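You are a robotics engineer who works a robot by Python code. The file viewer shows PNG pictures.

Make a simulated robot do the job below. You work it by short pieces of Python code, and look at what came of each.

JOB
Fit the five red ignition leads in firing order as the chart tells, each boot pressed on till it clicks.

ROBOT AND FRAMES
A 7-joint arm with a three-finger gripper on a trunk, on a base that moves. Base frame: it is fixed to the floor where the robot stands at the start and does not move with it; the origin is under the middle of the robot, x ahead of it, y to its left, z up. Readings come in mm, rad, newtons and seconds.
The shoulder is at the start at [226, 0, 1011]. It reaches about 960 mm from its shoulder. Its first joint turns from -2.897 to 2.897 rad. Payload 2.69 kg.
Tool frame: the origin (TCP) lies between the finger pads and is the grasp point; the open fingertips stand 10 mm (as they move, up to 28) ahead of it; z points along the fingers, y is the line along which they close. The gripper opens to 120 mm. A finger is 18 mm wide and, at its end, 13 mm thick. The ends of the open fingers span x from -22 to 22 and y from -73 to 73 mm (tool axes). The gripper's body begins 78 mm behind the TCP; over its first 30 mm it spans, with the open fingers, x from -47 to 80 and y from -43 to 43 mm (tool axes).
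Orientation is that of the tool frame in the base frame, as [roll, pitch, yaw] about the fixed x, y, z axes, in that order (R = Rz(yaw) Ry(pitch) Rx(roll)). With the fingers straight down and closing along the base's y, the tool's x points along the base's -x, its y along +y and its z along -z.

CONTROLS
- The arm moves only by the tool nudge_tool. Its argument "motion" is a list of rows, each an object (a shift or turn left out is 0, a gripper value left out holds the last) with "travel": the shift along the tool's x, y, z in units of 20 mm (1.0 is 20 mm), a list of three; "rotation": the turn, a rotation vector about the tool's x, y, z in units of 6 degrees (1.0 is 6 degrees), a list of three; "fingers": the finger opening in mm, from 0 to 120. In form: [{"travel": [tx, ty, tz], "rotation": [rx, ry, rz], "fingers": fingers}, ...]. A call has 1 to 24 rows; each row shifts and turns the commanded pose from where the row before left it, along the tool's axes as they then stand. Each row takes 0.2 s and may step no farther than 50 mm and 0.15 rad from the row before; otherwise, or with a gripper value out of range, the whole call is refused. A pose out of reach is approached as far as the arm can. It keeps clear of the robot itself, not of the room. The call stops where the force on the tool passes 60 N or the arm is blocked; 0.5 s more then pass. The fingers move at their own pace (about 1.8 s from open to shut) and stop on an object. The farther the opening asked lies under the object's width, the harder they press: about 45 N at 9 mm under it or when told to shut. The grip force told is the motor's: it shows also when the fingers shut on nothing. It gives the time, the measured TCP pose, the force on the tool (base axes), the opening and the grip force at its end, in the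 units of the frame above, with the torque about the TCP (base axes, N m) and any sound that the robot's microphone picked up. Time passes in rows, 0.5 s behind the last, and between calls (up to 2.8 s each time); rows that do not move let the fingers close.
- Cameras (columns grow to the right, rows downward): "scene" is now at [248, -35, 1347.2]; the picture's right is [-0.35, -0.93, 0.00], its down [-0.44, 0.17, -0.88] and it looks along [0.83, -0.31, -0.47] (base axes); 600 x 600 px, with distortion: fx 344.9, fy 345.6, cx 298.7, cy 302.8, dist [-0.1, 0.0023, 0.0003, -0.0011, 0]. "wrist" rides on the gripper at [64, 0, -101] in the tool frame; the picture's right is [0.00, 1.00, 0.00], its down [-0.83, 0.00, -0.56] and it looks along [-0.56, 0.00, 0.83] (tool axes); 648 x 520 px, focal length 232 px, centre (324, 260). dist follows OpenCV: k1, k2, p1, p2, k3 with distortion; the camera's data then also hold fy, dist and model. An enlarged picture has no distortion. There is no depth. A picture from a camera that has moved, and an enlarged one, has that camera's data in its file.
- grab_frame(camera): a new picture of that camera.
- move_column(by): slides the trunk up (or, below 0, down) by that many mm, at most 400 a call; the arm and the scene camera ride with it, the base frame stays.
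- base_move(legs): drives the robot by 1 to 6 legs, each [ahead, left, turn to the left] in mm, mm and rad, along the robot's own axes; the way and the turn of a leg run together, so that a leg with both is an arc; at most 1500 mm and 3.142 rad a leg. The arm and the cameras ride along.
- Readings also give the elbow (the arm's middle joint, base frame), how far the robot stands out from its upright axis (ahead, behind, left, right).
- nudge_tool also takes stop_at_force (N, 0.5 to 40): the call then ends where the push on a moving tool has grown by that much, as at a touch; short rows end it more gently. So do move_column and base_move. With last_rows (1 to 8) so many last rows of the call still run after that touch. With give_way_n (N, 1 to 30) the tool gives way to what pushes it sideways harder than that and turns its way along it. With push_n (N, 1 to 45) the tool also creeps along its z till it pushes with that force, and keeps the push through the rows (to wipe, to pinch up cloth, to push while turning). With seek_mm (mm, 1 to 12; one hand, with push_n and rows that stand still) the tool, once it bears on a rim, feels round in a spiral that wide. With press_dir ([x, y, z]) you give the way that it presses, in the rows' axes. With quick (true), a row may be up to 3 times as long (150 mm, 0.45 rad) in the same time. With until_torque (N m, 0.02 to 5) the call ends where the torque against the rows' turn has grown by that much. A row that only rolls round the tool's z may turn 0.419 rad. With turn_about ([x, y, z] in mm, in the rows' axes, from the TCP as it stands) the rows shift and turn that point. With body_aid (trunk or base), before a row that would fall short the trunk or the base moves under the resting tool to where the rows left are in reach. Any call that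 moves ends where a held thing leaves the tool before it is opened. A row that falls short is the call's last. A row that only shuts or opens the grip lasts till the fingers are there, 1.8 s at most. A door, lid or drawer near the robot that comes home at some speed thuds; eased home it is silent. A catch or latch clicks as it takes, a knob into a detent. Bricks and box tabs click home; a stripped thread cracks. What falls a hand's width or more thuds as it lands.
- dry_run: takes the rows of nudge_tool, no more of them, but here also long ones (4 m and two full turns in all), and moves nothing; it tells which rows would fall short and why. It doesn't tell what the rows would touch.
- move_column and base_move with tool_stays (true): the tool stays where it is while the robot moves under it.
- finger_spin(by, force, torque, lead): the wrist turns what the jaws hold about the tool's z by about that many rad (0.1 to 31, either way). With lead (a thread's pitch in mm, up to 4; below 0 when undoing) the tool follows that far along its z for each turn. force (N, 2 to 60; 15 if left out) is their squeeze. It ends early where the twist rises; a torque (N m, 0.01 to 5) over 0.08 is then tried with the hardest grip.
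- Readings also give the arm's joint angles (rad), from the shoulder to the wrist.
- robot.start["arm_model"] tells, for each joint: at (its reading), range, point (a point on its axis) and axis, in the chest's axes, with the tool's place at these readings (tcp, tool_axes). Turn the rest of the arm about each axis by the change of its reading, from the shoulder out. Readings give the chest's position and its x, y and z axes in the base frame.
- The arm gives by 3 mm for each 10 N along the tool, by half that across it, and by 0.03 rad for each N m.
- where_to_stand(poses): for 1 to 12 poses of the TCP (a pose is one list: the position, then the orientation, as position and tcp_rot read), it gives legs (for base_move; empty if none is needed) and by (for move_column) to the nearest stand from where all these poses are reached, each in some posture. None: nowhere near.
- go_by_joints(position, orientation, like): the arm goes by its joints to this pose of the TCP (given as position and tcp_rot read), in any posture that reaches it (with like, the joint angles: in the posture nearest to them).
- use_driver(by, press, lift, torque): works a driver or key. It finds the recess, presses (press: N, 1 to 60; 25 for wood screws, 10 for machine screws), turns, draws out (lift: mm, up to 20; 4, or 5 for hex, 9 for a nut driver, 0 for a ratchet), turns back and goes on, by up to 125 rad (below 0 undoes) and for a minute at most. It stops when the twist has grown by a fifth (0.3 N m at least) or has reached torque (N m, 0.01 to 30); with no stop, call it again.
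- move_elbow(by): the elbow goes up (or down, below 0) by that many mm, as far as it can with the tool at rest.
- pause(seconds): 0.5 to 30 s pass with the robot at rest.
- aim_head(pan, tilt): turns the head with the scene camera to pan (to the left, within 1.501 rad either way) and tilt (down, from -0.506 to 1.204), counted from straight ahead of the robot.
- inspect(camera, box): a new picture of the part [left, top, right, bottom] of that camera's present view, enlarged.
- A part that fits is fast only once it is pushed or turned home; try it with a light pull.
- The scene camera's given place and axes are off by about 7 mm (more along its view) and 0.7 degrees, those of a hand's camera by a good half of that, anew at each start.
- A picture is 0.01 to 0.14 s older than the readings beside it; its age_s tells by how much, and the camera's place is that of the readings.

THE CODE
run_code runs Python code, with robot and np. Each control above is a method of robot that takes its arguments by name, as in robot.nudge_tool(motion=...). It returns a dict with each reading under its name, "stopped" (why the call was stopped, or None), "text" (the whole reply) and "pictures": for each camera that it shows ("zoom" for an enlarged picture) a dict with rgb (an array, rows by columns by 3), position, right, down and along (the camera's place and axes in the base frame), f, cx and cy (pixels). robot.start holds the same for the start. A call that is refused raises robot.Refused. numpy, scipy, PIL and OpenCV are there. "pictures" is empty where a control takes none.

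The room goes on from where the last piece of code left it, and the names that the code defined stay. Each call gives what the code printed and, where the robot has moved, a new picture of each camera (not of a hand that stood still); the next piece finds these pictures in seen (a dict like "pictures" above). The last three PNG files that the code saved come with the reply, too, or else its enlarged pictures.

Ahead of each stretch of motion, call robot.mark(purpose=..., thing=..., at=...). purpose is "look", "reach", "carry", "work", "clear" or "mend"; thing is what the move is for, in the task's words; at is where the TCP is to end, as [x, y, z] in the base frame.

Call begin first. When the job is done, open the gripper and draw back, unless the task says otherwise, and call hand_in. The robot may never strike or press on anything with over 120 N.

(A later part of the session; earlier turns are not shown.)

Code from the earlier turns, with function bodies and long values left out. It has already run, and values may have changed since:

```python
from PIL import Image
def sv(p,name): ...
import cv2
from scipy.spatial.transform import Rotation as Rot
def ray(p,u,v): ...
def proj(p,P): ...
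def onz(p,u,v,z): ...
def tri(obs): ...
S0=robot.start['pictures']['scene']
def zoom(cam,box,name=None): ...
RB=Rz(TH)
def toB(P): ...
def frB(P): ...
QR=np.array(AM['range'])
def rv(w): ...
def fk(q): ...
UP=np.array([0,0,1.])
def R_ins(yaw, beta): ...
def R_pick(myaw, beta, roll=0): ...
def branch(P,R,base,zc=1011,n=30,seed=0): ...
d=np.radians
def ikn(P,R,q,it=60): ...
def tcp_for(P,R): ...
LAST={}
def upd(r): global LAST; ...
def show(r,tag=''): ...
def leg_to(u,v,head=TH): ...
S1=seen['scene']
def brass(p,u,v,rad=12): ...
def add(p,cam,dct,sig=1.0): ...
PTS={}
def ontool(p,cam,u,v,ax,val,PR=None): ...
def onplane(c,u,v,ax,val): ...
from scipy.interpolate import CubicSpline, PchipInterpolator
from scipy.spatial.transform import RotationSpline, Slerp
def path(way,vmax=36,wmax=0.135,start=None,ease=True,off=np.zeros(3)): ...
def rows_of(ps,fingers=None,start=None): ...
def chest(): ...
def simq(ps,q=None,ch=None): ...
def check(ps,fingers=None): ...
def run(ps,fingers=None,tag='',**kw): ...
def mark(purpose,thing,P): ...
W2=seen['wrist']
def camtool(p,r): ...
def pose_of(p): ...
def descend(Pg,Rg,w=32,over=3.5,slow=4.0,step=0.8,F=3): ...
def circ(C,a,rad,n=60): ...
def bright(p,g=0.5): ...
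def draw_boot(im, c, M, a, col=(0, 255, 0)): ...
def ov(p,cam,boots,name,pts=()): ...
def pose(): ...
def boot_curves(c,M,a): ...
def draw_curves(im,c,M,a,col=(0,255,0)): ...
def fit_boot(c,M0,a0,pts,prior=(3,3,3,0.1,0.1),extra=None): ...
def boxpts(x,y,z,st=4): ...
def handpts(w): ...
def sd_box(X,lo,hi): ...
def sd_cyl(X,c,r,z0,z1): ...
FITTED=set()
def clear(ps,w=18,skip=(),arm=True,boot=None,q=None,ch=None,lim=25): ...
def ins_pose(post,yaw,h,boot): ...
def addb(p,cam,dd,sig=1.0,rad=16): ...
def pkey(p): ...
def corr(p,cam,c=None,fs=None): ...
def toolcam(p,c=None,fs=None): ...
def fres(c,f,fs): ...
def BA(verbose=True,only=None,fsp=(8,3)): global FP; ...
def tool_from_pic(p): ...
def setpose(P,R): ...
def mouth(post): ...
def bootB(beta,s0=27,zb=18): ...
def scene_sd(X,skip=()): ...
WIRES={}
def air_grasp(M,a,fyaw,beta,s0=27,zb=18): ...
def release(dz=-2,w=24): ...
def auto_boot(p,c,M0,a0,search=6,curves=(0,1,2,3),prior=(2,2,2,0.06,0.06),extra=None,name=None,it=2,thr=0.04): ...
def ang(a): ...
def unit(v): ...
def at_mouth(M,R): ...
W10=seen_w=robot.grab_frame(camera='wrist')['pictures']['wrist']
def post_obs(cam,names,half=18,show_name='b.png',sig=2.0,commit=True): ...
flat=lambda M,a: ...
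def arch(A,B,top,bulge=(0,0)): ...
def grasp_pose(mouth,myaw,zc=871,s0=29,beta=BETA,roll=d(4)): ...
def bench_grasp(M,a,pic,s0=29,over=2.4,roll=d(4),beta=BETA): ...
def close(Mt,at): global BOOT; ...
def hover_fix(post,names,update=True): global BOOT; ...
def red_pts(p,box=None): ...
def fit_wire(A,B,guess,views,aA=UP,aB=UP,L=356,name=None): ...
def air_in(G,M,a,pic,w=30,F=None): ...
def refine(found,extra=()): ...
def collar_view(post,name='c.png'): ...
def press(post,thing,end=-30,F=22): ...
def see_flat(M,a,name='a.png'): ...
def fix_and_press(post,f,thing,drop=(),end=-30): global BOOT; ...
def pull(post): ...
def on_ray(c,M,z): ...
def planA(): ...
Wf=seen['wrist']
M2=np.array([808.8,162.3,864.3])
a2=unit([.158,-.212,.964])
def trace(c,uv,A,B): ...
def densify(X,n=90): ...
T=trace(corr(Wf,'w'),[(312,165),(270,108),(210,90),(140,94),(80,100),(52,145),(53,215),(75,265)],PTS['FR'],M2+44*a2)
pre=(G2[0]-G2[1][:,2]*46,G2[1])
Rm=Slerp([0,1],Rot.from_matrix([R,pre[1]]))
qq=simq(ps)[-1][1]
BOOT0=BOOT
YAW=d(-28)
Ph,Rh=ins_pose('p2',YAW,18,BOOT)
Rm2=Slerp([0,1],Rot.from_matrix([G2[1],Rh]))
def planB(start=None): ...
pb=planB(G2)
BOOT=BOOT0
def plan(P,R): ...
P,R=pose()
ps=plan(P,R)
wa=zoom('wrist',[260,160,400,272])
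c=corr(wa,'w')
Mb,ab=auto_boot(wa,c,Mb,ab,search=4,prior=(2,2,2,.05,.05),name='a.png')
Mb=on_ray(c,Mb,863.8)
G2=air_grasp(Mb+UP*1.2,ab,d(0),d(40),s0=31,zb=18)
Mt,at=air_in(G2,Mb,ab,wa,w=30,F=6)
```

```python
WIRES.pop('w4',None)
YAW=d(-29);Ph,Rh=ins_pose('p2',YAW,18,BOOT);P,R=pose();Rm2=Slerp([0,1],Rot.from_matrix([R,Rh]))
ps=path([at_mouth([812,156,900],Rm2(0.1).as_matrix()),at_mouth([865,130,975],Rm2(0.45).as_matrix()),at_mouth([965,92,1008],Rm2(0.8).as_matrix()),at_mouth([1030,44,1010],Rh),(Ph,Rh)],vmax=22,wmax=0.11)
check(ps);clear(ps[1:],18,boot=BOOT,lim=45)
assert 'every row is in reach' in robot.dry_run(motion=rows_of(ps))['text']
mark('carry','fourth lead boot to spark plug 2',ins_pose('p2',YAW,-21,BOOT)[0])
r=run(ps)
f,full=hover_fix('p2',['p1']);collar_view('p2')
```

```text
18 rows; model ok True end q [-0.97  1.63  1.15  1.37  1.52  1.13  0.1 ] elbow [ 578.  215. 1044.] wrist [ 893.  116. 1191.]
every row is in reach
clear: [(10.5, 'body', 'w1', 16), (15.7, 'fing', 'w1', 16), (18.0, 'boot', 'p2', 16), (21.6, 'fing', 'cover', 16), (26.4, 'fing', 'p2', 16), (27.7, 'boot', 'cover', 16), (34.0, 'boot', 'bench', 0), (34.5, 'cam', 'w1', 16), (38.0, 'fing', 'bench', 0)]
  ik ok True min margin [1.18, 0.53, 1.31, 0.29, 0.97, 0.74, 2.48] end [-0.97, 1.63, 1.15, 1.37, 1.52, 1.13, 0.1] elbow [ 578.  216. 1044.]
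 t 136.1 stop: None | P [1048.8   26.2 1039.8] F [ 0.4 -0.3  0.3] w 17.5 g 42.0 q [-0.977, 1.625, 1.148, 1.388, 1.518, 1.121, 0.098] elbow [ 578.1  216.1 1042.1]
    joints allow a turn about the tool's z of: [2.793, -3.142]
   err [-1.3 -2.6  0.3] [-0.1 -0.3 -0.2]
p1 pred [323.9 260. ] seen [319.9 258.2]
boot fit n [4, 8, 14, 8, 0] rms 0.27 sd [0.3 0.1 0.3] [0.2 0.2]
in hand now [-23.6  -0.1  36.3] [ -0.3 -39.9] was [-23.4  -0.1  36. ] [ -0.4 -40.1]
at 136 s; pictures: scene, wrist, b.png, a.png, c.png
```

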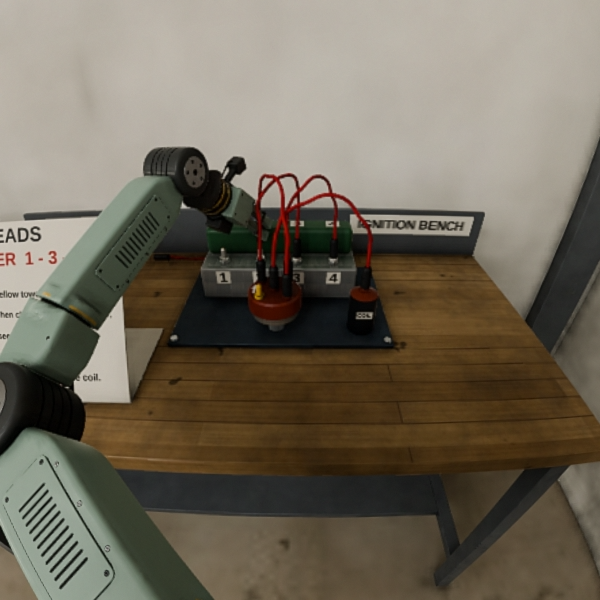

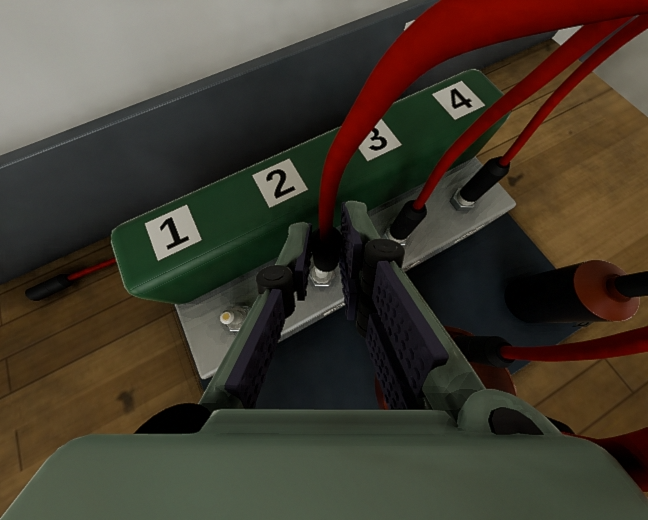

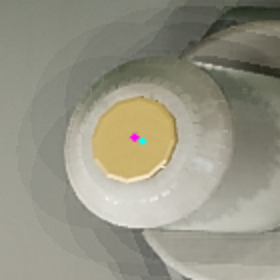

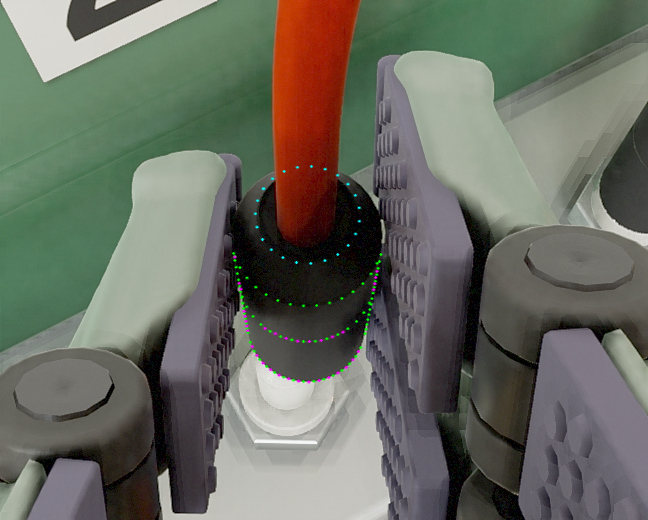

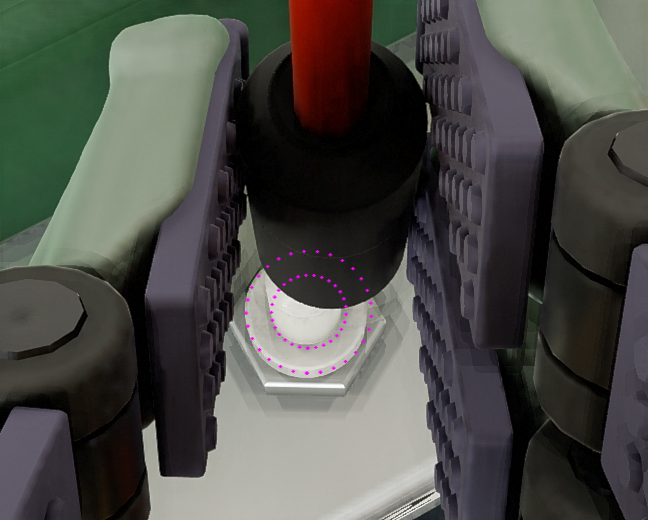

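```python
zc_=zoom('wrist',[270,220,380,308]);x=proj(corr(zc_,'w'),PTS['p2']-UP*21.5);print(x)
wE=zoom('wrist',[0,230,130,334]);Image.fromarray(bright(wE,0.6)).save('b.png');sE=zoom('scene',[125,210,225,310]);Image.fromarray(bright(sE,0.6)).save('c.png')
PTS['p2c']=PTS['p2']-UP*21.5;f['p2c']=(zc_,x+[-3,-2])
fix_and_press('p2',f,'press the boot on spark plug 2',end=-30)
```

```text
[308.4 311.7]
pe [ 0.4  0.2  0.1 -0.2  0.3 -0. ] res [ 0.2 -0.   0.1  0.3]
[1048.    25.7 1039.5] [1048.8   26.2 1039.8] mouth-post [-1.9 -3.2 18.1] [-0.3  0.1]
 t 139.9 stop: None | P [1050.4   29.1 1001.6] F [ 0.5 -0.2 13.2] w 17.5 g 42.0 q [-1.002, 1.564, 1.192, 1.431, 1.562, 1.065, 0.098] elbow [ 571.4  221.1 1021.5]
    joints allow a turn about the tool's z of: [2.793, -2.967] / heard: snap
   err [ 0.2  0.3 10.1] [-0.2 -0.7  0.1]
(array([  0.7,   0.2, -19.7]), array([-0.7,  0.2])) [-0.19, -0.03, -0.04]
 t 141.2 stop: None | P [1050.2   29.1 1001.5] F [-2.8 -3.   0.6] w 17.5 g 42.3 q [-0.995, 1.573, 1.19, 1.419, 1.553, 1.08, 0.099] elbow [ 570.4  221.6 1024.9]
    mean force: [-2.66, -0.74, 1.02] / joints allow a turn about the tool's z of: [2.793, -3.142]
   err [-0.2  0.1 -9.1] [ 0.2  0.7 -0. ]
(array([  0. ,   0.4, -20. ]), array([0.1, 0. ]))
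at 141 s; pictures: scene, wrist, b.png, c.png, a.png
```

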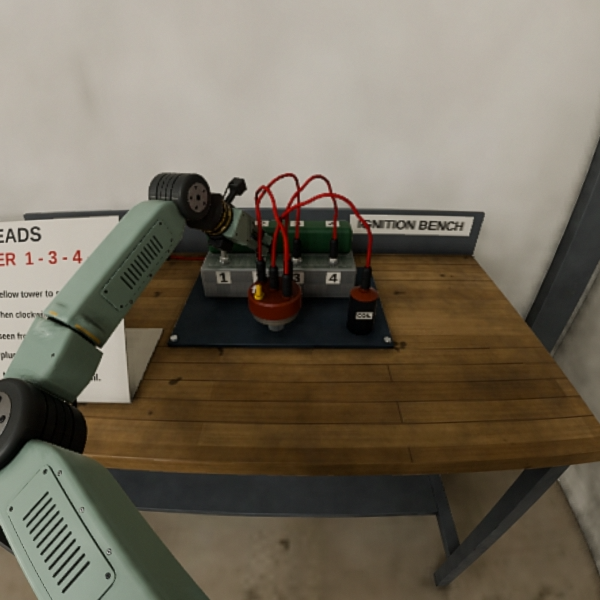

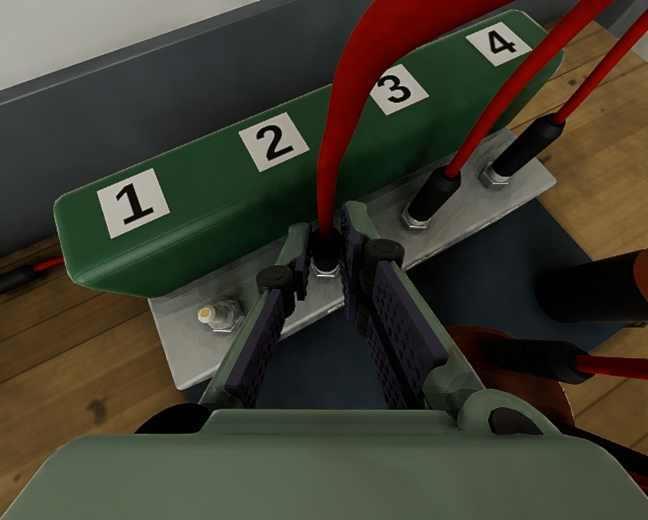

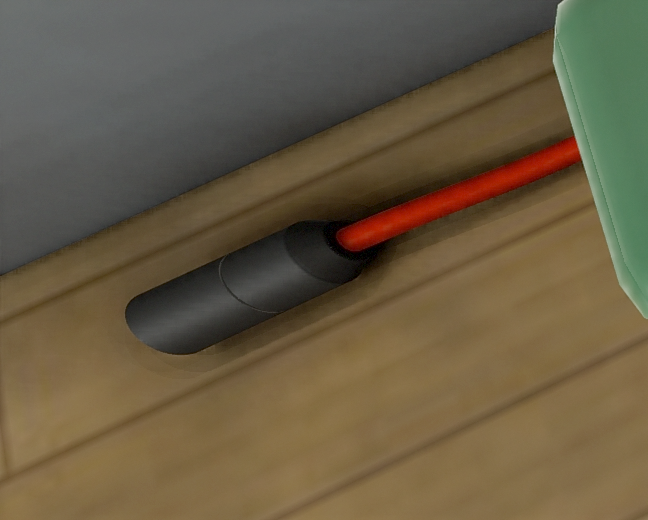

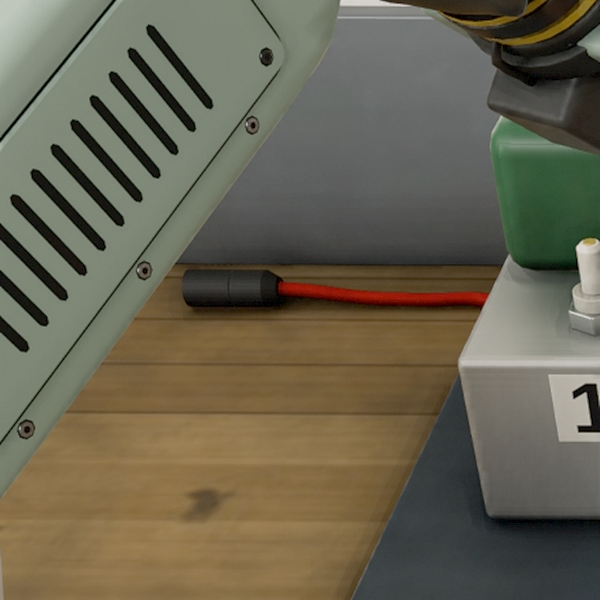

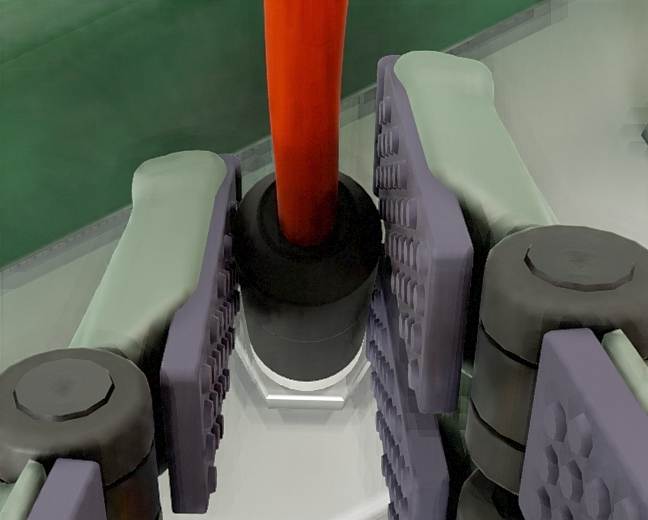

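```python
P,R=pose()
r=run([(P+[-0.3,0,z],R) for z in (1.5,3.5,3.5,3.5)]);print(mouth('p2'))
cw,cs=corr(wE,'w'),corr(sE,'s')
print(tri([(cw,165,322),(cs,186,288)]),tri([(cw,345,240),(cs,279,289)]))
Me=onz(cw,165,322,871);Ee=onz(cw,345,240,871);print(Me,Ee)
ME,aE=auto_boot(wE,cw,Me,unit(Ee-Me),search=10,prior=(3,3,3,.1,.1),extra=flat,name='a.png');print(ME,aE*100)
print('backboard foot',onz(cw,0,275,862),onz(cw,550,31,862),onz(cs,300,264,862))
print('backboard top',onplane(cs,400,14,0,1262),onplane(cs,400,5,0,1274))
print('wire',onz(cw,575,150,865.5),onz(cs,480,299,865.5))
c=corr(W10,'w');print('cover top corners',onz(c,133,117,1012),onz(c,108,158,1012),onz(c,518,193,1012),'block',onz(c,114,255,945),onz(c,152,202,945))
print(LAST['stands out'],LAST['trunk travel left (down, up)'])
```

```text
t 142.1 stop: None | P [1051.6   29.2 1001.5] F [ 0.  -2.8 -5.4] w 17.5 g 42.1 q [-0.993, 1.574, 1.189, 1.412, 1.545, 1.087, 0.105] elbow [ 577.8  222.8 1021.8]
    mean force: [-2.16, -3.14, -5.96] / joints allow a turn about the tool's z of: [2.793, -3.142]
   err [ 1.6  0.1 -3.6] [-0.1  0.4 -0.1]
(array([  1. ,   0.3, -20.1]), array([0.5, 0.1]))
(array([1232.3,  340. ,  869.3]), [0.3, 0.3]) (array([1230.9,  295.2,  869.8]), [0.7, 0.7])
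[1231.3  338.8  871. ] [1230.4  295.   871. ]
boot fit n [14, 14, 14, 7, 0] rms 0.4 sd [0.2 0.3 0.3] [0.3 0.2]
[1230.7  337.9  870.8] [  -2.  -100.     0.4]
backboard foot [1271.9  383.7  862. ] [1269.2  240.7  862. ] [1270.5  297.8  862. ]
backboard top [1262.   221.7  993.7] [1274.   224.8  993.5]
wire [1229.2  241.4  865.5] [1227.8  198.2  865.5]
cover top corners [1141.9  138.2 1012. ] [1096.1  131.5 1012. ] [1140.4 -173.4 1012. ] block [1035.7  150.9  945. ] [1099.9  147.7  945. ]
[963.0, 306.0, 353.0, 306.0] [-588.0, 25.0]
at 142 s; pictures: scene, wrist, a.png
```

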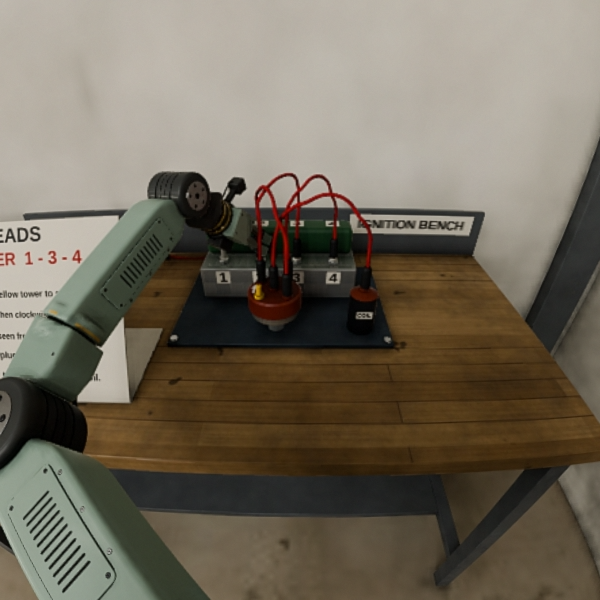

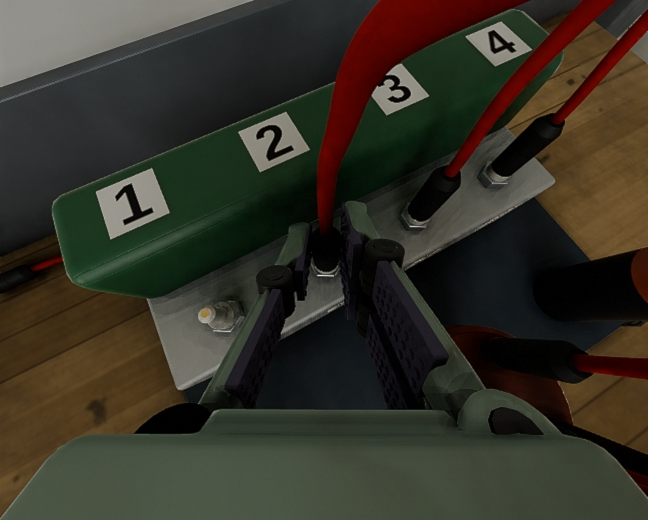

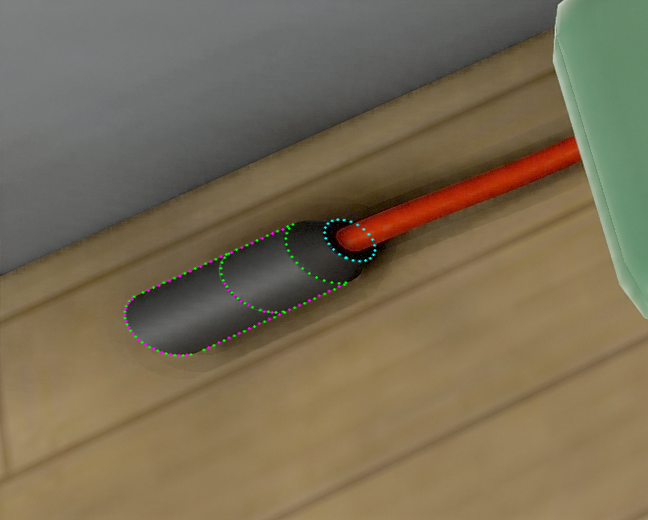

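```python
FITTED.add('p2')
def fakecam(P,R):
    t=toolcam(W2);q=dict(t);q['position']=P+R@t['position'];q['right'],q['down'],q['along']=(R@t[k] for k in('right','down','along'));return q
cf=fakecam(np.array([676.1,70.5,931.]),R_pick(d(-90),d(20),d(4)))
print('feet rel. base',[(onz(cf,u,v,10)-[120.8,-61.7,0]).round() for u,v in[(187,110),(115,108),(142,3)]])
print('bench edge',onz(cf,240,0,862),onz(cf,308,368,862))
c1=corr(S1,'s');print('edge',onz(c1,300,461,862),onz(c1,100,454,862),'shelf front',[onz(c1,300,517,z).round() for z in(200,300,400)])
c0=corr(S0,'s');print('shelf',tri([(c0,466,534),(c1,437,516)]),tri([(c0,120,525),(c1,70,505)]),'leg',tri([(c0,478,595),(c1,441,585)]))
cf2=fakecam(np.array([860.,-286,933.4]),R_pick(d(179),d(20),d(4)))
for u,v in[(298,340),(208,345),(298,400),(197,390)]:
    o,dd=ray(cf2,u,v);print([(o+dd*(x-o[0])/dd[0]-[120.8,-61.7,0]).round() for x in(400,350,300)])
def wts(poses):
    L=[list(frB(P))+list(Rot.from_matrix(RB@R).as_euler('xyz')) for P,R in poses]
    return robot.where_to_stand(poses=[[float(a) for a in l] for l in L])
g=grasp_pose(ME,d(89),beta=d(6),roll=d(-7));print(g[0]);print(wts([g,(g[0]+[-10,-10,30],g[1])])['text'])
```

```text
feet rel. base [array([ 105., -138.,   10.]), array([-144., -125.,   10.]), array([108., 130.,  10.])]
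bench edge [645.8 154.5 862. ] [ 635.3 -521.4  862. ]
edge [647.3 -61.9 862. ] [650.1 231.9 862. ] shelf front [array([830., -65., 200.]), array([791., -65., 300.]), array([752., -64., 400.])]
shelf (array([ 848.3, -506.9,  138.5]), [8.1, 8.1]) (array([792.3, 606.8, 297.7]), [4.9, 4.9]) leg (array([ 626.2, -438.5,  225.6]), [4.5, 4.5])
[array([ 279., -160.,  828.]), array([ 229., -155.,  812.]), array([ 179., -149.,  796.])]
[array([279.,  53., 824.]), array([229.,  77., 808.]), array([179., 102., 792.])]
[array([ 279., -160.,  951.]), array([ 229., -154.,  946.]), array([ 179., -149.,  941.])]
[array([279.,  55., 918.]), array([229.,  80., 910.]), array([179., 104., 902.])]
[1227.4  306.6  893.4]
legs: [[300.0, 225.0, 0.0]]
by: 0.0
at 142 s; pictures: scene, wrist
```

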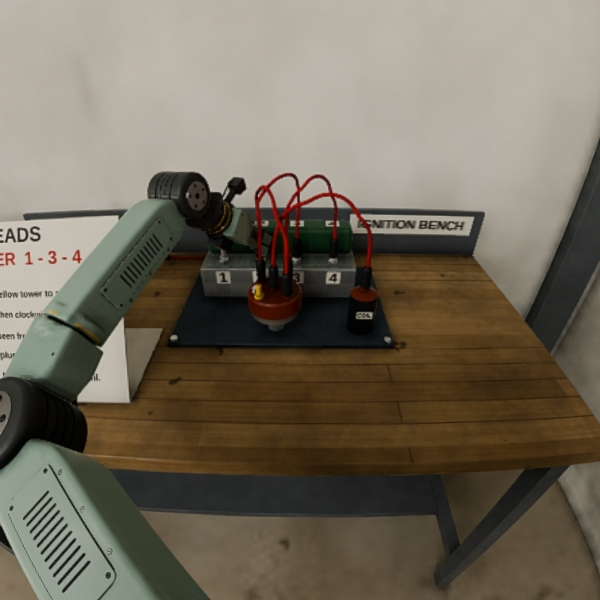

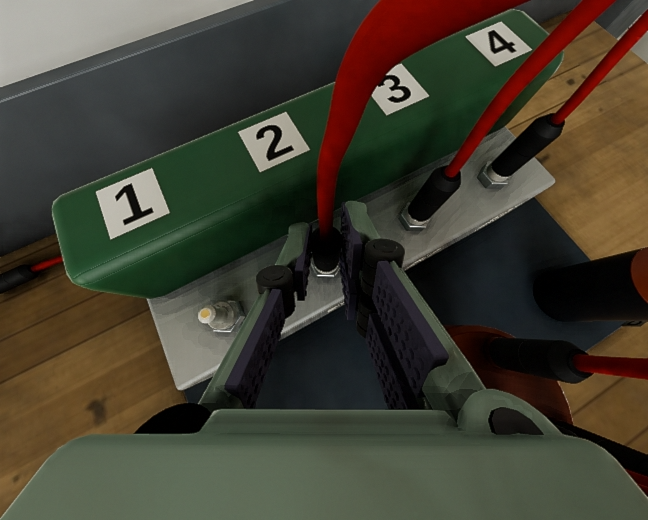

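```python
X,e=tri([(cf,67,287),(cf2,298,340)]);print('band',X-[120.8,-61.7,0],e)
X,e=tri([(cf,88,257),(cf2,298,317)]);print('collar',X-[120.8,-61.7,0],e)
o,dd=ray(cf,8,440);print([(o+dd*(v-o[1])/dd[1]-[120.8,-61.7,0]).round() for v in(-200,-220,-250)])
im=bright(W2,0.6);Image.fromarray(im).save('a.png')
c1=corr(S0,'s');print('chart top',tri([(corr(S0,'s'),220,245),(corr(seen['scene'],'s'),120,216)]))
sC=zoom('scene',[60,180,160,280]);sv(sC,'b.png')
# elbow size from the picture
S=seen['scene'];el=toB(LAST['elbow']);cs=corr(S,'s');print(proj(cs,el),(el-cs['position'])@cs['along'])
```

```text
band [  97.5 -139.4  765.9] [4.2, 4.2]
collar [  98.3 -140.4  693.3] [0.7, 0.7]
[array([ 153., -138.,  985.]), array([ 132., -158.,  984.]), array([ 100., -188.,  983.])]
chart top (array([ 901.1,  222.3, 1121.8]), [0.1, 0.1])
[ 25.1 431.8] 327.72039243116956
at 142 s; pictures: a.png, b.png
```

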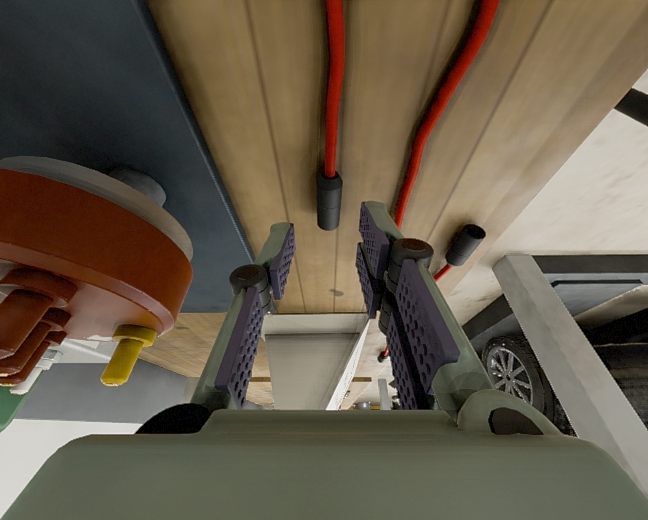

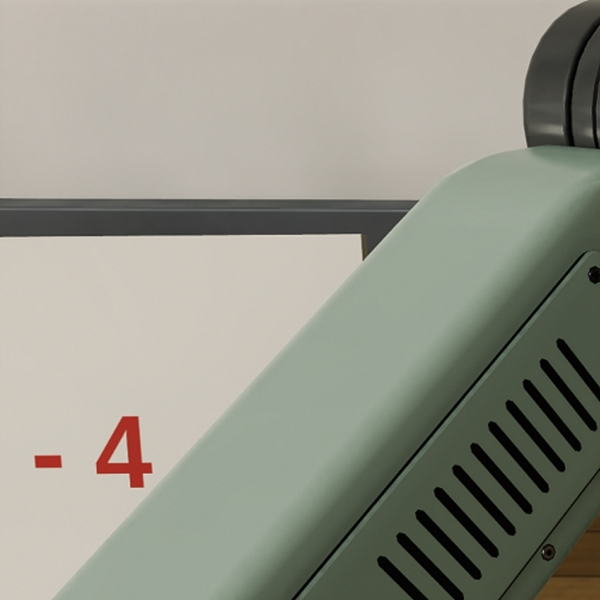

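```python
SH=np.array([100,0,0.])
print([(j,round(np.linalg.norm(fk([0,1.6,1.5,j,0,0,0])[2][5]-SH),1)) for j in(0.035,0.1,0.2,0.3,0.4,0.5,0.6,0.8)])
WIRES['w4']=(arch('FR','p2',1140,(-8,22)),8)
S=seen['scene'];sw=zoom('scene',[200,150,400,350]);im=bright(sw,.8)
for k in WIRES:
    for x in proj(corr(sw,'s'),WIRES[k][0]): cv2.circle(im,tuple((x*16).astype(int)),14,(0,255,0),-1,cv2.LINE_AA,4)
Image.fromarray(im).save('a.png')
_old=scene_sd
def scene_sd(X,skip=()):
    o=_old(X,skip)
    o['back']=sd_box(X,[1270,-600,800],[1300,700,996]);o['bench']=sd_box(X,[641,-560,820],[1290,1500,862])
    e=unit([901-742,0,1122-863]);n=np.array([-e[2],0,e[0]]);Y=X-np.array([742,0,863])
    o['chart']=np.minimum(sd_box(np.c_[Y@e,X[:,1],Y@n],[0,219,-5],[305,670,0]),sd_box(X,[742,218,860],[933,670,866]))
    return o
def ik_j3(P,R,j3,q):
    q=np.array(q,float);q[2]=j3;idx=[0,1,3,4,5,6]
    for k in range(80):
        p,Rc,pts,axs=fk(q);e=np.r_[(P-p)/300,cv2.Rodrigues(R@Rc.T)[0].ravel()]
        if np.linalg.norm(e)<2e-4: return q,True
        J=np.vstack([np.cross(axs,p-pts).T/300,axs.T])[:,idx];dq=np.linalg.solve(J.T@J+1e-4*np.eye(6),J.T@e);m=np.abs(dq).max()
        if m>0.2:dq*=0.2/m
        q[idx]+=dq;q=np.clip(q,QR[:,0],QR[:,1])
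    return q,False
def armclear(q,ch):
    c,A=ch;pts=fk(q)[2];el=c+A@pts[3];wr=c+A@pts[5];sh=c+A@SH;ax=A@fk(q)[3][3]
    parts={'fore':(el+np.outer(np.linspace(0.1,0.95,25),wr-el),44),'elbow':(el+np.outer(np.linspace(-22,22,5),ax),56),'upper':(sh+np.outer(np.linspace(0.2,0.9,12),el-sh),52)}
    out={}
    for k,(X,rad) in parts.items():
        for kk,dd in scene_sd(X).items():
            kk='loops' if kk[0]=='w' else kk
            out[kk]=min(out.get(kk,999),dd.min()-rad)
    return el.round(),{k:round(float(v)) for k,v in out.items() if v<90}
def Tw(w): return -32+np.sqrt(59**2-(w/2-18)**2)
WOPEN=76
PgE,RgE=grasp_pose(ME,d(90),beta=d(19.5),roll=0,s0=29);PgE=PgE+[-(WOPEN/2-13),0,0];Pg0=PgE+RgE[:,2]*(Tw(36)-Tw(WOPEN));print(PgE,Pg0)
clear([(Pg0,RgE)],WOPEN,arm=False,lim=60)
for zc_ in(1010.6,1035.6):
  for bv in(-20,-40,-60):
    ch=(np.array([328+127,bv,zc_]),np.eye(3))
    for j3 in(1.5,2.0,2.4):
        q,ok=ik_j3(Pg0-ch[0],RgE,j3,[-0.6,1.8,j3,0.6,1.2,1.7,1.6]);q2,ok2=ik_j3(Pg0+[-3,0,22]-ch[0],RgE,j3,q)
        print(zc_,bv,j3,ok,ok2,np.round(q,2).tolist(),armclear(q,ch))
```

```text
[(0.035, np.float64(721.1)), (0.1, np.float64(722.6)), (0.2, np.float64(723.5)), (0.3, np.float64(722.5)), (0.4, np.float64(719.7)), (0.5, np.float64(715.1)), (0.6, np.float64(708.7)), (0.8, np.float64(690.7))]
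[1205.7  300.3  895.3] [1205.7  301.5  892. ]
clear: [(0.5, 'fing', 'bench', 0), (6.3, 'fing', 'back', 0), (21.3, 'body', 'back', 0), (32.8, 'flange', 'back', 0), (38.4, 'cam', 'cover', 0), (44.4, 'cam', 'block', 0), (45.3, 'cam', 'back', 0)]
1010.6 -20 1.5 True True [-0.7, 1.7, 1.5, 0.68, 1.89, 1.7, 1.63] (array([ 850.,  183., 1060.]), {'cover': 61, 'chart': -21})
1010.6 -20 2.0 True True [-0.67, 1.87, 2.0, 0.68, 1.39, 1.53, 1.62] (array([ 848.,  171., 1104.]), {'cover': 71, 'chart': -10})
1010.6 -20 2.4 True True [-0.59, 1.98, 2.4, 0.68, 1.02, 1.41, 1.67] (array([ 852.,  149., 1129.]), {'cover': 75, 'chart': 12})
1010.6 -40 1.5 True True [-0.68, 1.7, 1.5, 0.59, 1.9, 1.68, 1.7] (array([ 854.,  158., 1060.]), {'cover': 55, 'chart': 5})
1010.6 -40 2.0 True True [-0.66, 1.85, 2.0, 0.59, 1.4, 1.53, 1.69] (array([ 852.,  148., 1095.]), {'cover': 64, 'chart': 7})
1010.6 -40 2.4 True True [-0.58, 1.94, 2.4, 0.59, 1.02, 1.43, 1.73] (array([ 856.,  131., 1117.]), {'cover': 68, 'chart': 23, 'loops': 80})
1010.6 -60 1.5 True True [-0.64, 1.7, 1.5, 0.46, 1.91, 1.65, 1.79] (array([ 861.,  126., 1060.]), {'cover': 49, 'cap': 75, 'chart': 37, 'FL': 73, 'RL': 88, 'p1': 86, 'loops': 85})
1010.6 -60 2.0 True True [-0.62, 1.82, 2.0, 0.46, 1.41, 1.54, 1.78] (array([ 860.,  120., 1084.]), {'cover': 56, 'chart': 33, 'loops': 78})
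1010.6 -60 2.4 True True [-0.57, 1.89, 2.4, 0.46, 1.03, 1.45, 1.81] (array([ 863.,  108., 1099.]), {'cover': 59, 'chart': 40, 'RL': 89, 'loops': 59})
1035.6 -20 1.5 True True [-0.72, 1.66, 1.5, 0.72, 1.91, 1.68, 1.61] (array([ 848.,  189., 1072.]), {'cover': 65, 'chart': -26})
1035.6 -20 2.0 True True [-0.68, 1.84, 2.0, 0.72, 1.41, 1.5, 1.59] (array([ 847.,  177., 1119.]), {'cover': 76, 'chart': -10})
1035.6 -20 2.4 True True [-0.6, 1.96, 2.4, 0.72, 1.03, 1.37, 1.64] (array([ 852.,  154., 1147.]), {'cover': 80, 'chart': 14})
1035.6 -40 1.5 True True [-0.7, 1.66, 1.5, 0.63, 1.91, 1.66, 1.67] (array([ 851.,  165., 1072.]), {'cover': 60, 'chart': -2})
1035.6 -40 2.0 True True [-0.67, 1.82, 2.0, 0.63, 1.42, 1.5, 1.66] (array([ 850.,  155., 1111.]), {'cover': 70, 'chart': 5})
1035.6 -40 2.4 True True [-0.6, 1.92, 2.4, 0.63, 1.04, 1.38, 1.7] (array([ 855.,  136., 1135.]), {'cover': 75, 'chart': 24, 'loops': 86})
1035.6 -60 1.5 True True [-0.67, 1.67, 1.5, 0.52, 1.92, 1.63, 1.75] (array([ 857.,  136., 1072.]), {'cover': 55, 'chart': 27, 'FL': 88})
1035.6 -60 2.0 True True [-0.65, 1.79, 2.0, 0.52, 1.43, 1.5, 1.74] (array([ 857.,  129., 1101.]), {'cover': 63, 'chart': 27, 'loops': 85})
1035.6 -60 2.4 True True [-0.59, 1.88, 2.4, 0.52, 1.04, 1.41, 1.77] (array([ 861.,  115., 1119.]), {'cover': 67, 'chart': 37, 'loops': 65})
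at 142 s; pictures: a.png
```

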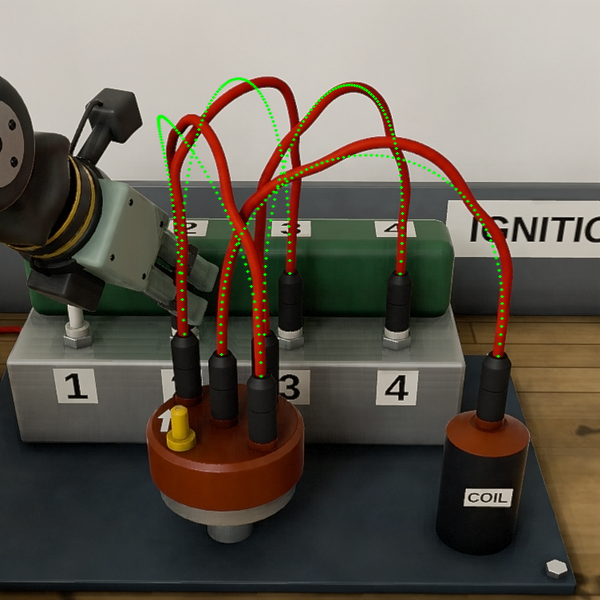

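```python
SH0=toB(LAST['chest position'])+SH;print(SH0)
def wr_pose(W,R): return (np.array(W,float)+R[:,2]*235.4,R)
def sph(S,head,elev,D=715): return S+D*np.array([np.cos(head)*np.cos(elev),np.sin(head)*np.cos(elev),np.sin(elev)])
Wst=sph(SH0,d(16.5),d(17.5));stage=wr_pose(Wst,RgE);print(Wst,stage[0])
P,R=pose();Rm=Slerp([0,1],Rot.from_matrix([R,RgE]))
def plan(P,R): return path([(P-R[:,2]*35+UP*3,R),(np.array([1005,115,1035.]),Rm(0.35).as_matrix()),(np.array([1000,185,1015.]),Rm(0.8).as_matrix()),stage],vmax=26,wmax=0.115)
ps=plan(P,R);check(ps);clear(ps[1:],28,lim=60)
qs=simq(ps)[-1][1];c0,A0=chest()
for j3 in(qs[2],2.0):
  q,ok=ik_j3(A0.T@(stage[0]-c0),A0.T@stage[1],j3,qs);print('j3',j3,ok,np.round(q,2).tolist())
  for du in(0,50,100,150,208):
    ch=(c0+[du,0,0],A0);print('  ',du,armclear(q,ch),end=' ');clear([(stage[0]+[du,0,0],stage[1])],28,arm=False,lim=50)
  S1_=SH0+[208,0,0];ch=(c0+[208,0,0],A0)
  Wpre=Pg0+[-3,0,24]-RgE[:,2]*235.4;v=Wpre-S1_;hp,ep,Dp=np.arctan2(v[1],v[0]),np.arcsin(v[2]/np.linalg.norm(v)),np.linalg.norm(v);print('pre',np.degrees([hp,ep]),Dp)
  for t in(0.33,0.66,1):
    g=wr_pose(sph(S1_,d(16.5)+(hp-d(16.5))*t,d(17.5)+(ep-d(17.5))*t,715+(Dp-715)*t),RgE);q,ok=ik_j3(A0.T@(g[0]-ch[0]),A0.T@g[1],j3,q);print('  ',ok,g[0],np.round(q,2).tolist(),armclear(q,ch),end=' ');clear([g],28+48*t,arm=False,lim=40)
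```

```text
[ 347.8  -61.8 1009.3]
[1001.6  131.8 1224.3] [1001.6  210.4 1002.4]
17 rows; model ok True end q [-0.56  1.9   1.61  0.5   1.72  1.81  1.69] elbow [ 657.   86. 1123.] wrist [1002.  132. 1224.]
every row is in reach
clear: [(5.5, 'fing', 'w4', 0), (7.7, 'cam', 'w4', 0), (11.2, 'fing', 'p2', 0), (13.1, 'body', 'w1', 0), (18.2, 'fing', 'w1', 0), (25.8, 'fing', 'RL', 0), (28.8, 'body', 'w4', 0), (33.7, 'fing', 'cover', 0), (35.8, 'fing', 'p1', 2)]
  ik ok True min margin [1.82, 0.26, 0.95, 0.46, 1.14, 0.19, 1.31] end [-0.56, 1.9, 1.61, 0.5, 1.72, 1.81, 1.69] elbow [ 657.   86. 1123.]
j3 1.6141895018136527 True [-0.56, 1.9, 1.61, 0.5, 1.72, 1.81, 1.69]
   0 (array([ 657.,   86., 1123.]), {'chart': 79, 'loops': 81}) clear: []
   50 (array([ 707.,   86., 1123.]), {'chart': 77, 'loops': 69}) clear: [(47.8, 'fing', 'cover', 0), (49.3, 'fing', 'block', 0)]
   100 (array([ 757.,   86., 1123.]), {'chart': 77, 'loops': 57}) clear: [(35.6, 'fing', 'cover', 0), (45.3, 'cam', 'cover', 0), (49.3, 'fing', 'block', 0)]
   150 (array([ 807.,   86., 1123.]), {'chart': 79, 'loops': 45}) clear: [(32.6, 'fing', 'cover', 0), (45.3, 'cam', 'cover', 0), (49.3, 'fing', 'block', 0)]
   208 (array([ 865.,   86., 1123.]), {'chart': 73, 'FL': 86, 'RL': 81, 'CT': 84, 'loops': 34}) clear: [(32.4, 'fing', 'back', 0), (36.9, 'fing', 'cover', 0)]
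pre [23.8 10.3] 718.3672513100962
   True [1209.9  240.6  974.3] [-0.58, 1.85, 1.61, 0.48, 1.75, 1.76, 1.73] (array([ 865.,   97., 1108.]), {'chart': 62, 'FL': 81, 'RL': 80, 'CT': 85, 'loops': 48}) clear: [(18.1, 'fing', 'back', 0), (35.3, 'cam', 'cover', 0)]
   True [1207.6  270.7  945.7] [-0.61, 1.81, 1.61, 0.46, 1.77, 1.71, 1.77] (array([ 864.,  108., 1093.]), {'cover': 85, 'cap': 88, 'chart': 51, 'FL': 78, 'RL': 83, 'CT': 89, 'loops': 66}) clear: [(12.4, 'fing', 'back', 0), (23.9, 'body', 'back', 0), (30.2, 'cam', 'cover', 0)]
   True [1202.7  301.5  916. ] [-0.64, 1.76, 1.61, 0.43, 1.78, 1.65, 1.81] (array([ 862.,  119., 1077.]), {'cover': 68, 'cap': 83, 'chart': 41, 'FL': 77, 'RL': 88, 'loops': 82}) clear: [(9.3, 'fing', 'back', 0), (24.3, 'body', 'back', 0), (24.5, 'fing', 'bench', 0), (37.2, 'cam', 'cover', 0)]
j3 2.0 True [-0.53, 1.99, 2.0, 0.5, 1.35, 1.71, 1.69]
   0 (array([ 653.,   78., 1143.]), {'chart': 85, 'loops': 82}) clear: []
   50 (array([ 703.,   78., 1143.]), {'chart': 85, 'loops': 70}) clear: [(47.8, 'fing', 'cover', 0), (49.3, 'fing', 'block', 0)]
   100 (array([ 753.,   78., 1143.]), {'chart': 86, 'loops': 58}) clear: [(35.6, 'fing', 'cover', 0), (45.3, 'cam', 'cover', 0), (49.3, 'fing', 'block', 0)]
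   150 (array([ 803.,   78., 1143.]), {'chart': 88, 'loops': 46}) clear: [(32.6, 'fing', 'cover', 0), (45.3, 'cam', 'cover', 0), (49.3, 'fing', 'block', 0)]
   208 (array([ 861.,   78., 1143.]), {'chart': 77, 'loops': 33}) clear: [(32.4, 'fing', 'back', 0), (36.9, 'fing', 'cover', 0)]
pre [23.8 10.3] 718.3672513100962
   True [1209.9  240.6  974.3] [-0.56, 1.94, 2.0, 0.48, 1.37, 1.67, 1.73] (array([ 862.,   90., 1126.]), {'chart': 64, 'loops': 45}) clear: [(18.1, 'fing', 'back', 0), (35.3, 'cam', 'cover', 0)]
   True [1207.6  270.7  945.7] [-0.59, 1.89, 2.0, 0.46, 1.39, 1.62, 1.77] (array([ 862.,  102., 1110.]), {'chart': 51, 'loops': 61}) clear: [(12.4, 'fing', 'back', 0), (23.9, 'body', 'back', 0), (30.2, 'cam', 'cover', 0)]
   True [1202.7  301.5  916. ] [-0.62, 1.85, 2.0, 0.43, 1.4, 1.57, 1.81] (array([ 861.,  113., 1093.]), {'cover': 72, 'chart': 40, 'loops': 71}) clear: [(9.3, 'fing', 'back', 0), (24.3, 'body', 'back', 0), (24.5, 'fing', 'bench', 0), (37.2, 'cam', 'cover', 0)]
at 142 s; pictures: scene, wrist
```

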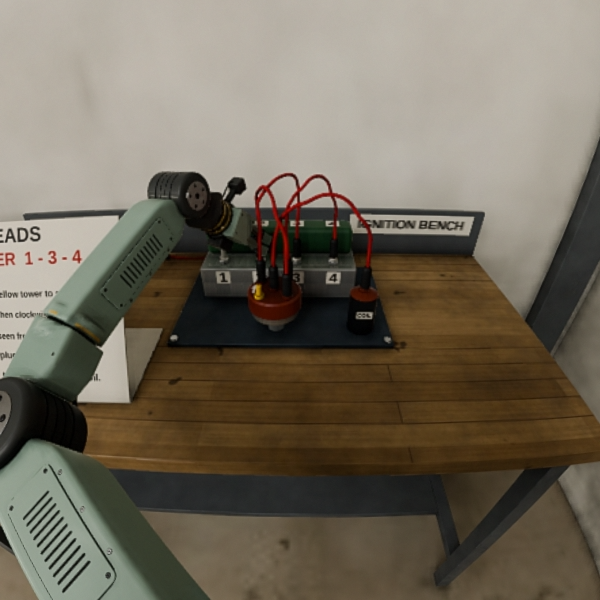

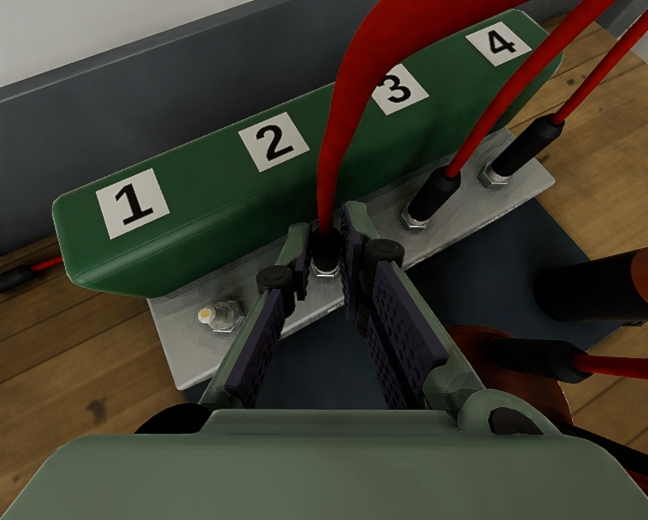

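```python
def plan(P,R): return path([(P-R[:,2]*44+UP*0,R),(np.array([1000,115,1038.]),Rm(0.3).as_matrix()),(np.array([1000,185,1015.]),Rm(0.8).as_matrix()),stage],vmax=26,wmax=0.12)
P,R=pose();mark('clear','fourth lead boot on spark plug 2',P-R[:,2]*44)
release(-2.8,25)
P,R=pose();ps=plan(P,R);clear(ps[1:],26,lim=30)
mark('reach','fifth lead, left boot behind the engine',Pg0)
r=run(ps,[25]*5+[30]*(len(ps)-5))
print(r['text'],toB(r['robot x, y, heading'][:2]+[0]))
```

```text
release t 142.9 stop: None | P [1051.1   31.1 1002.4] F [-0.6 -0.2  0.3] w 24.8 g 0.1 q [-0.997, 1.571, 1.187, 1.415, 1.548, 1.08, 0.11] elbow [ 571.3  220.5 1019.8]
    joints allow a turn about the tool's z of: [2.793, -3.142]
clear: [(5.7, 'fing', 'w4', 0), (8.6, 'cam', 'w4', 0), (11.8, 'fing', 'p2', 0), (13.4, 'body', 'w1', 0), (17.9, 'fing', 'w1', 0), (25.8, 'fing', 'RL', 0)]
  ik ok True min margin [1.8, 0.26, 0.95, 0.46, 1.14, 0.19, 1.31] end [-0.55, 1.9, 1.62, 0.49, 1.72, 1.81, 1.69] elbow [ 657.   86. 1123.]
 t 146.6 stop: None | P [1002.   210.5 1003.8] F [ 0.2 -0.1 -0.1] w 30.1 g 0.0 q [-0.527, 1.899, 1.627, 0.449, 1.724, 1.812, 1.714] elbow [ 662.    78.2 1125.7]
    joints allow a turn about the tool's z of: [1.222, -4.712]
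   err [0.4 0.1 1.4] [-0.1  0.3  0.3]
time_s: 146.6
position: [1009.8, -170.2, 1003.1]
tcp_rot: [3.135, 0.34, -1.94]
contact_force: [0.1, -0.2, -0.1]
ft_torque: [0.03, 0.02, 0.0]
width: 30.1
grasp_force: 0.0
joint angles: [-0.527, 1.899, 1.627, 0.449, 1.724, 1.812, 1.714]
elbow: [644.8, -169.1, 1125.7]
joints allow a turn about the tool's z of: [1.222, -4.712]
trunk travel left (down, up): [-588.0, 25.0]
robot x, y, heading: [89.9, -101.6, -0.375]
stands out: [923.0, 306.0, 306.0, 306.0]
chest position: [207.8, -148.0, 1009.5]
chest axes: [[0.9292, -0.3696, -0.0002], [0.3696, 0.9292, 0.0002], [0.0001, -0.0003, 1.0]]
head pan, tilt: [0.0, 0.62] [120.8 -61.7   0. ]
at 147 s; pictures: scene, wrist
```

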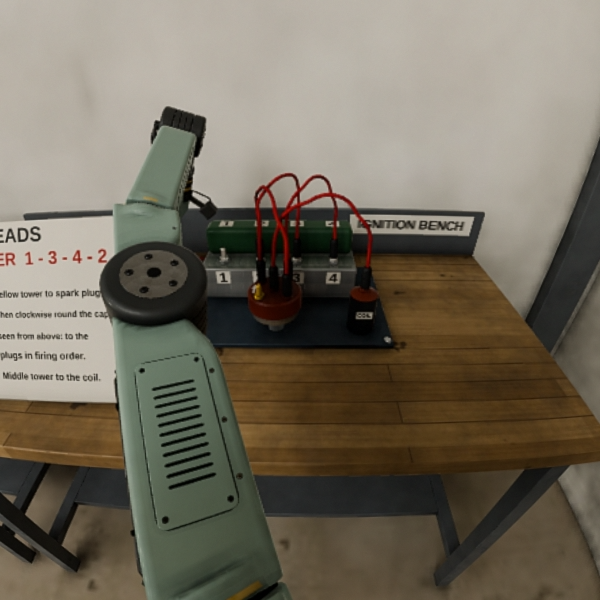

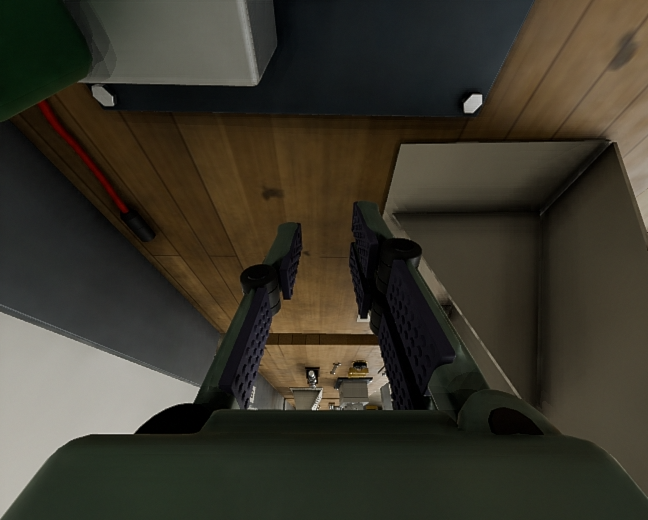

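```python
r=robot.base_move(legs=[[203,10,0]]);show(r);print(toB(r['robot x, y, heading'][:2]+[0]),r['robot x, y, heading'],chest()[0])
wa=zoom('wrist',[240,130,400,258]);c=corr(wa,'w');print(proj(c,ME))
M1,a1=auto_boot(wa,c,ME,aE,search=14,curves=(0,1,2),prior=(3,3,3,.1,.1),extra=flat)
M1,a1=auto_boot(wa,c,M1,a1,search=4,prior=(3,3,3,.1,.1),extra=flat,name='a.png');print(M1,a1*100)
```

```text
t 148.5 stop: None | P [1205.6  220.2 1003.9] F [-0.3 -0.   0.3] w 30.1 g 0.1 q [-0.531, 1.899, 1.625, 0.456, 1.724, 1.812, 1.709] elbow [ 863.5   87.3 1124.1]
[322.3 -47.7   0. ] [282.6, -162.2, -0.376] [ 452.5  -53.3 1009.4]
[258.6 409.7]
boot fit n [14, 4, 10, 0, 0] rms 0.21 sd [0.1 0.4 0.3] [0.4 0.3]
boot fit n [14, 4, 9, 6, 0] rms 0.23 sd [0.1 0.3 0.3] [0.3 0.3]
[1231.5  338.9  871. ] [  -1.7 -100.     0.1]
at 149 s; pictures: scene, wrist, a.png
```

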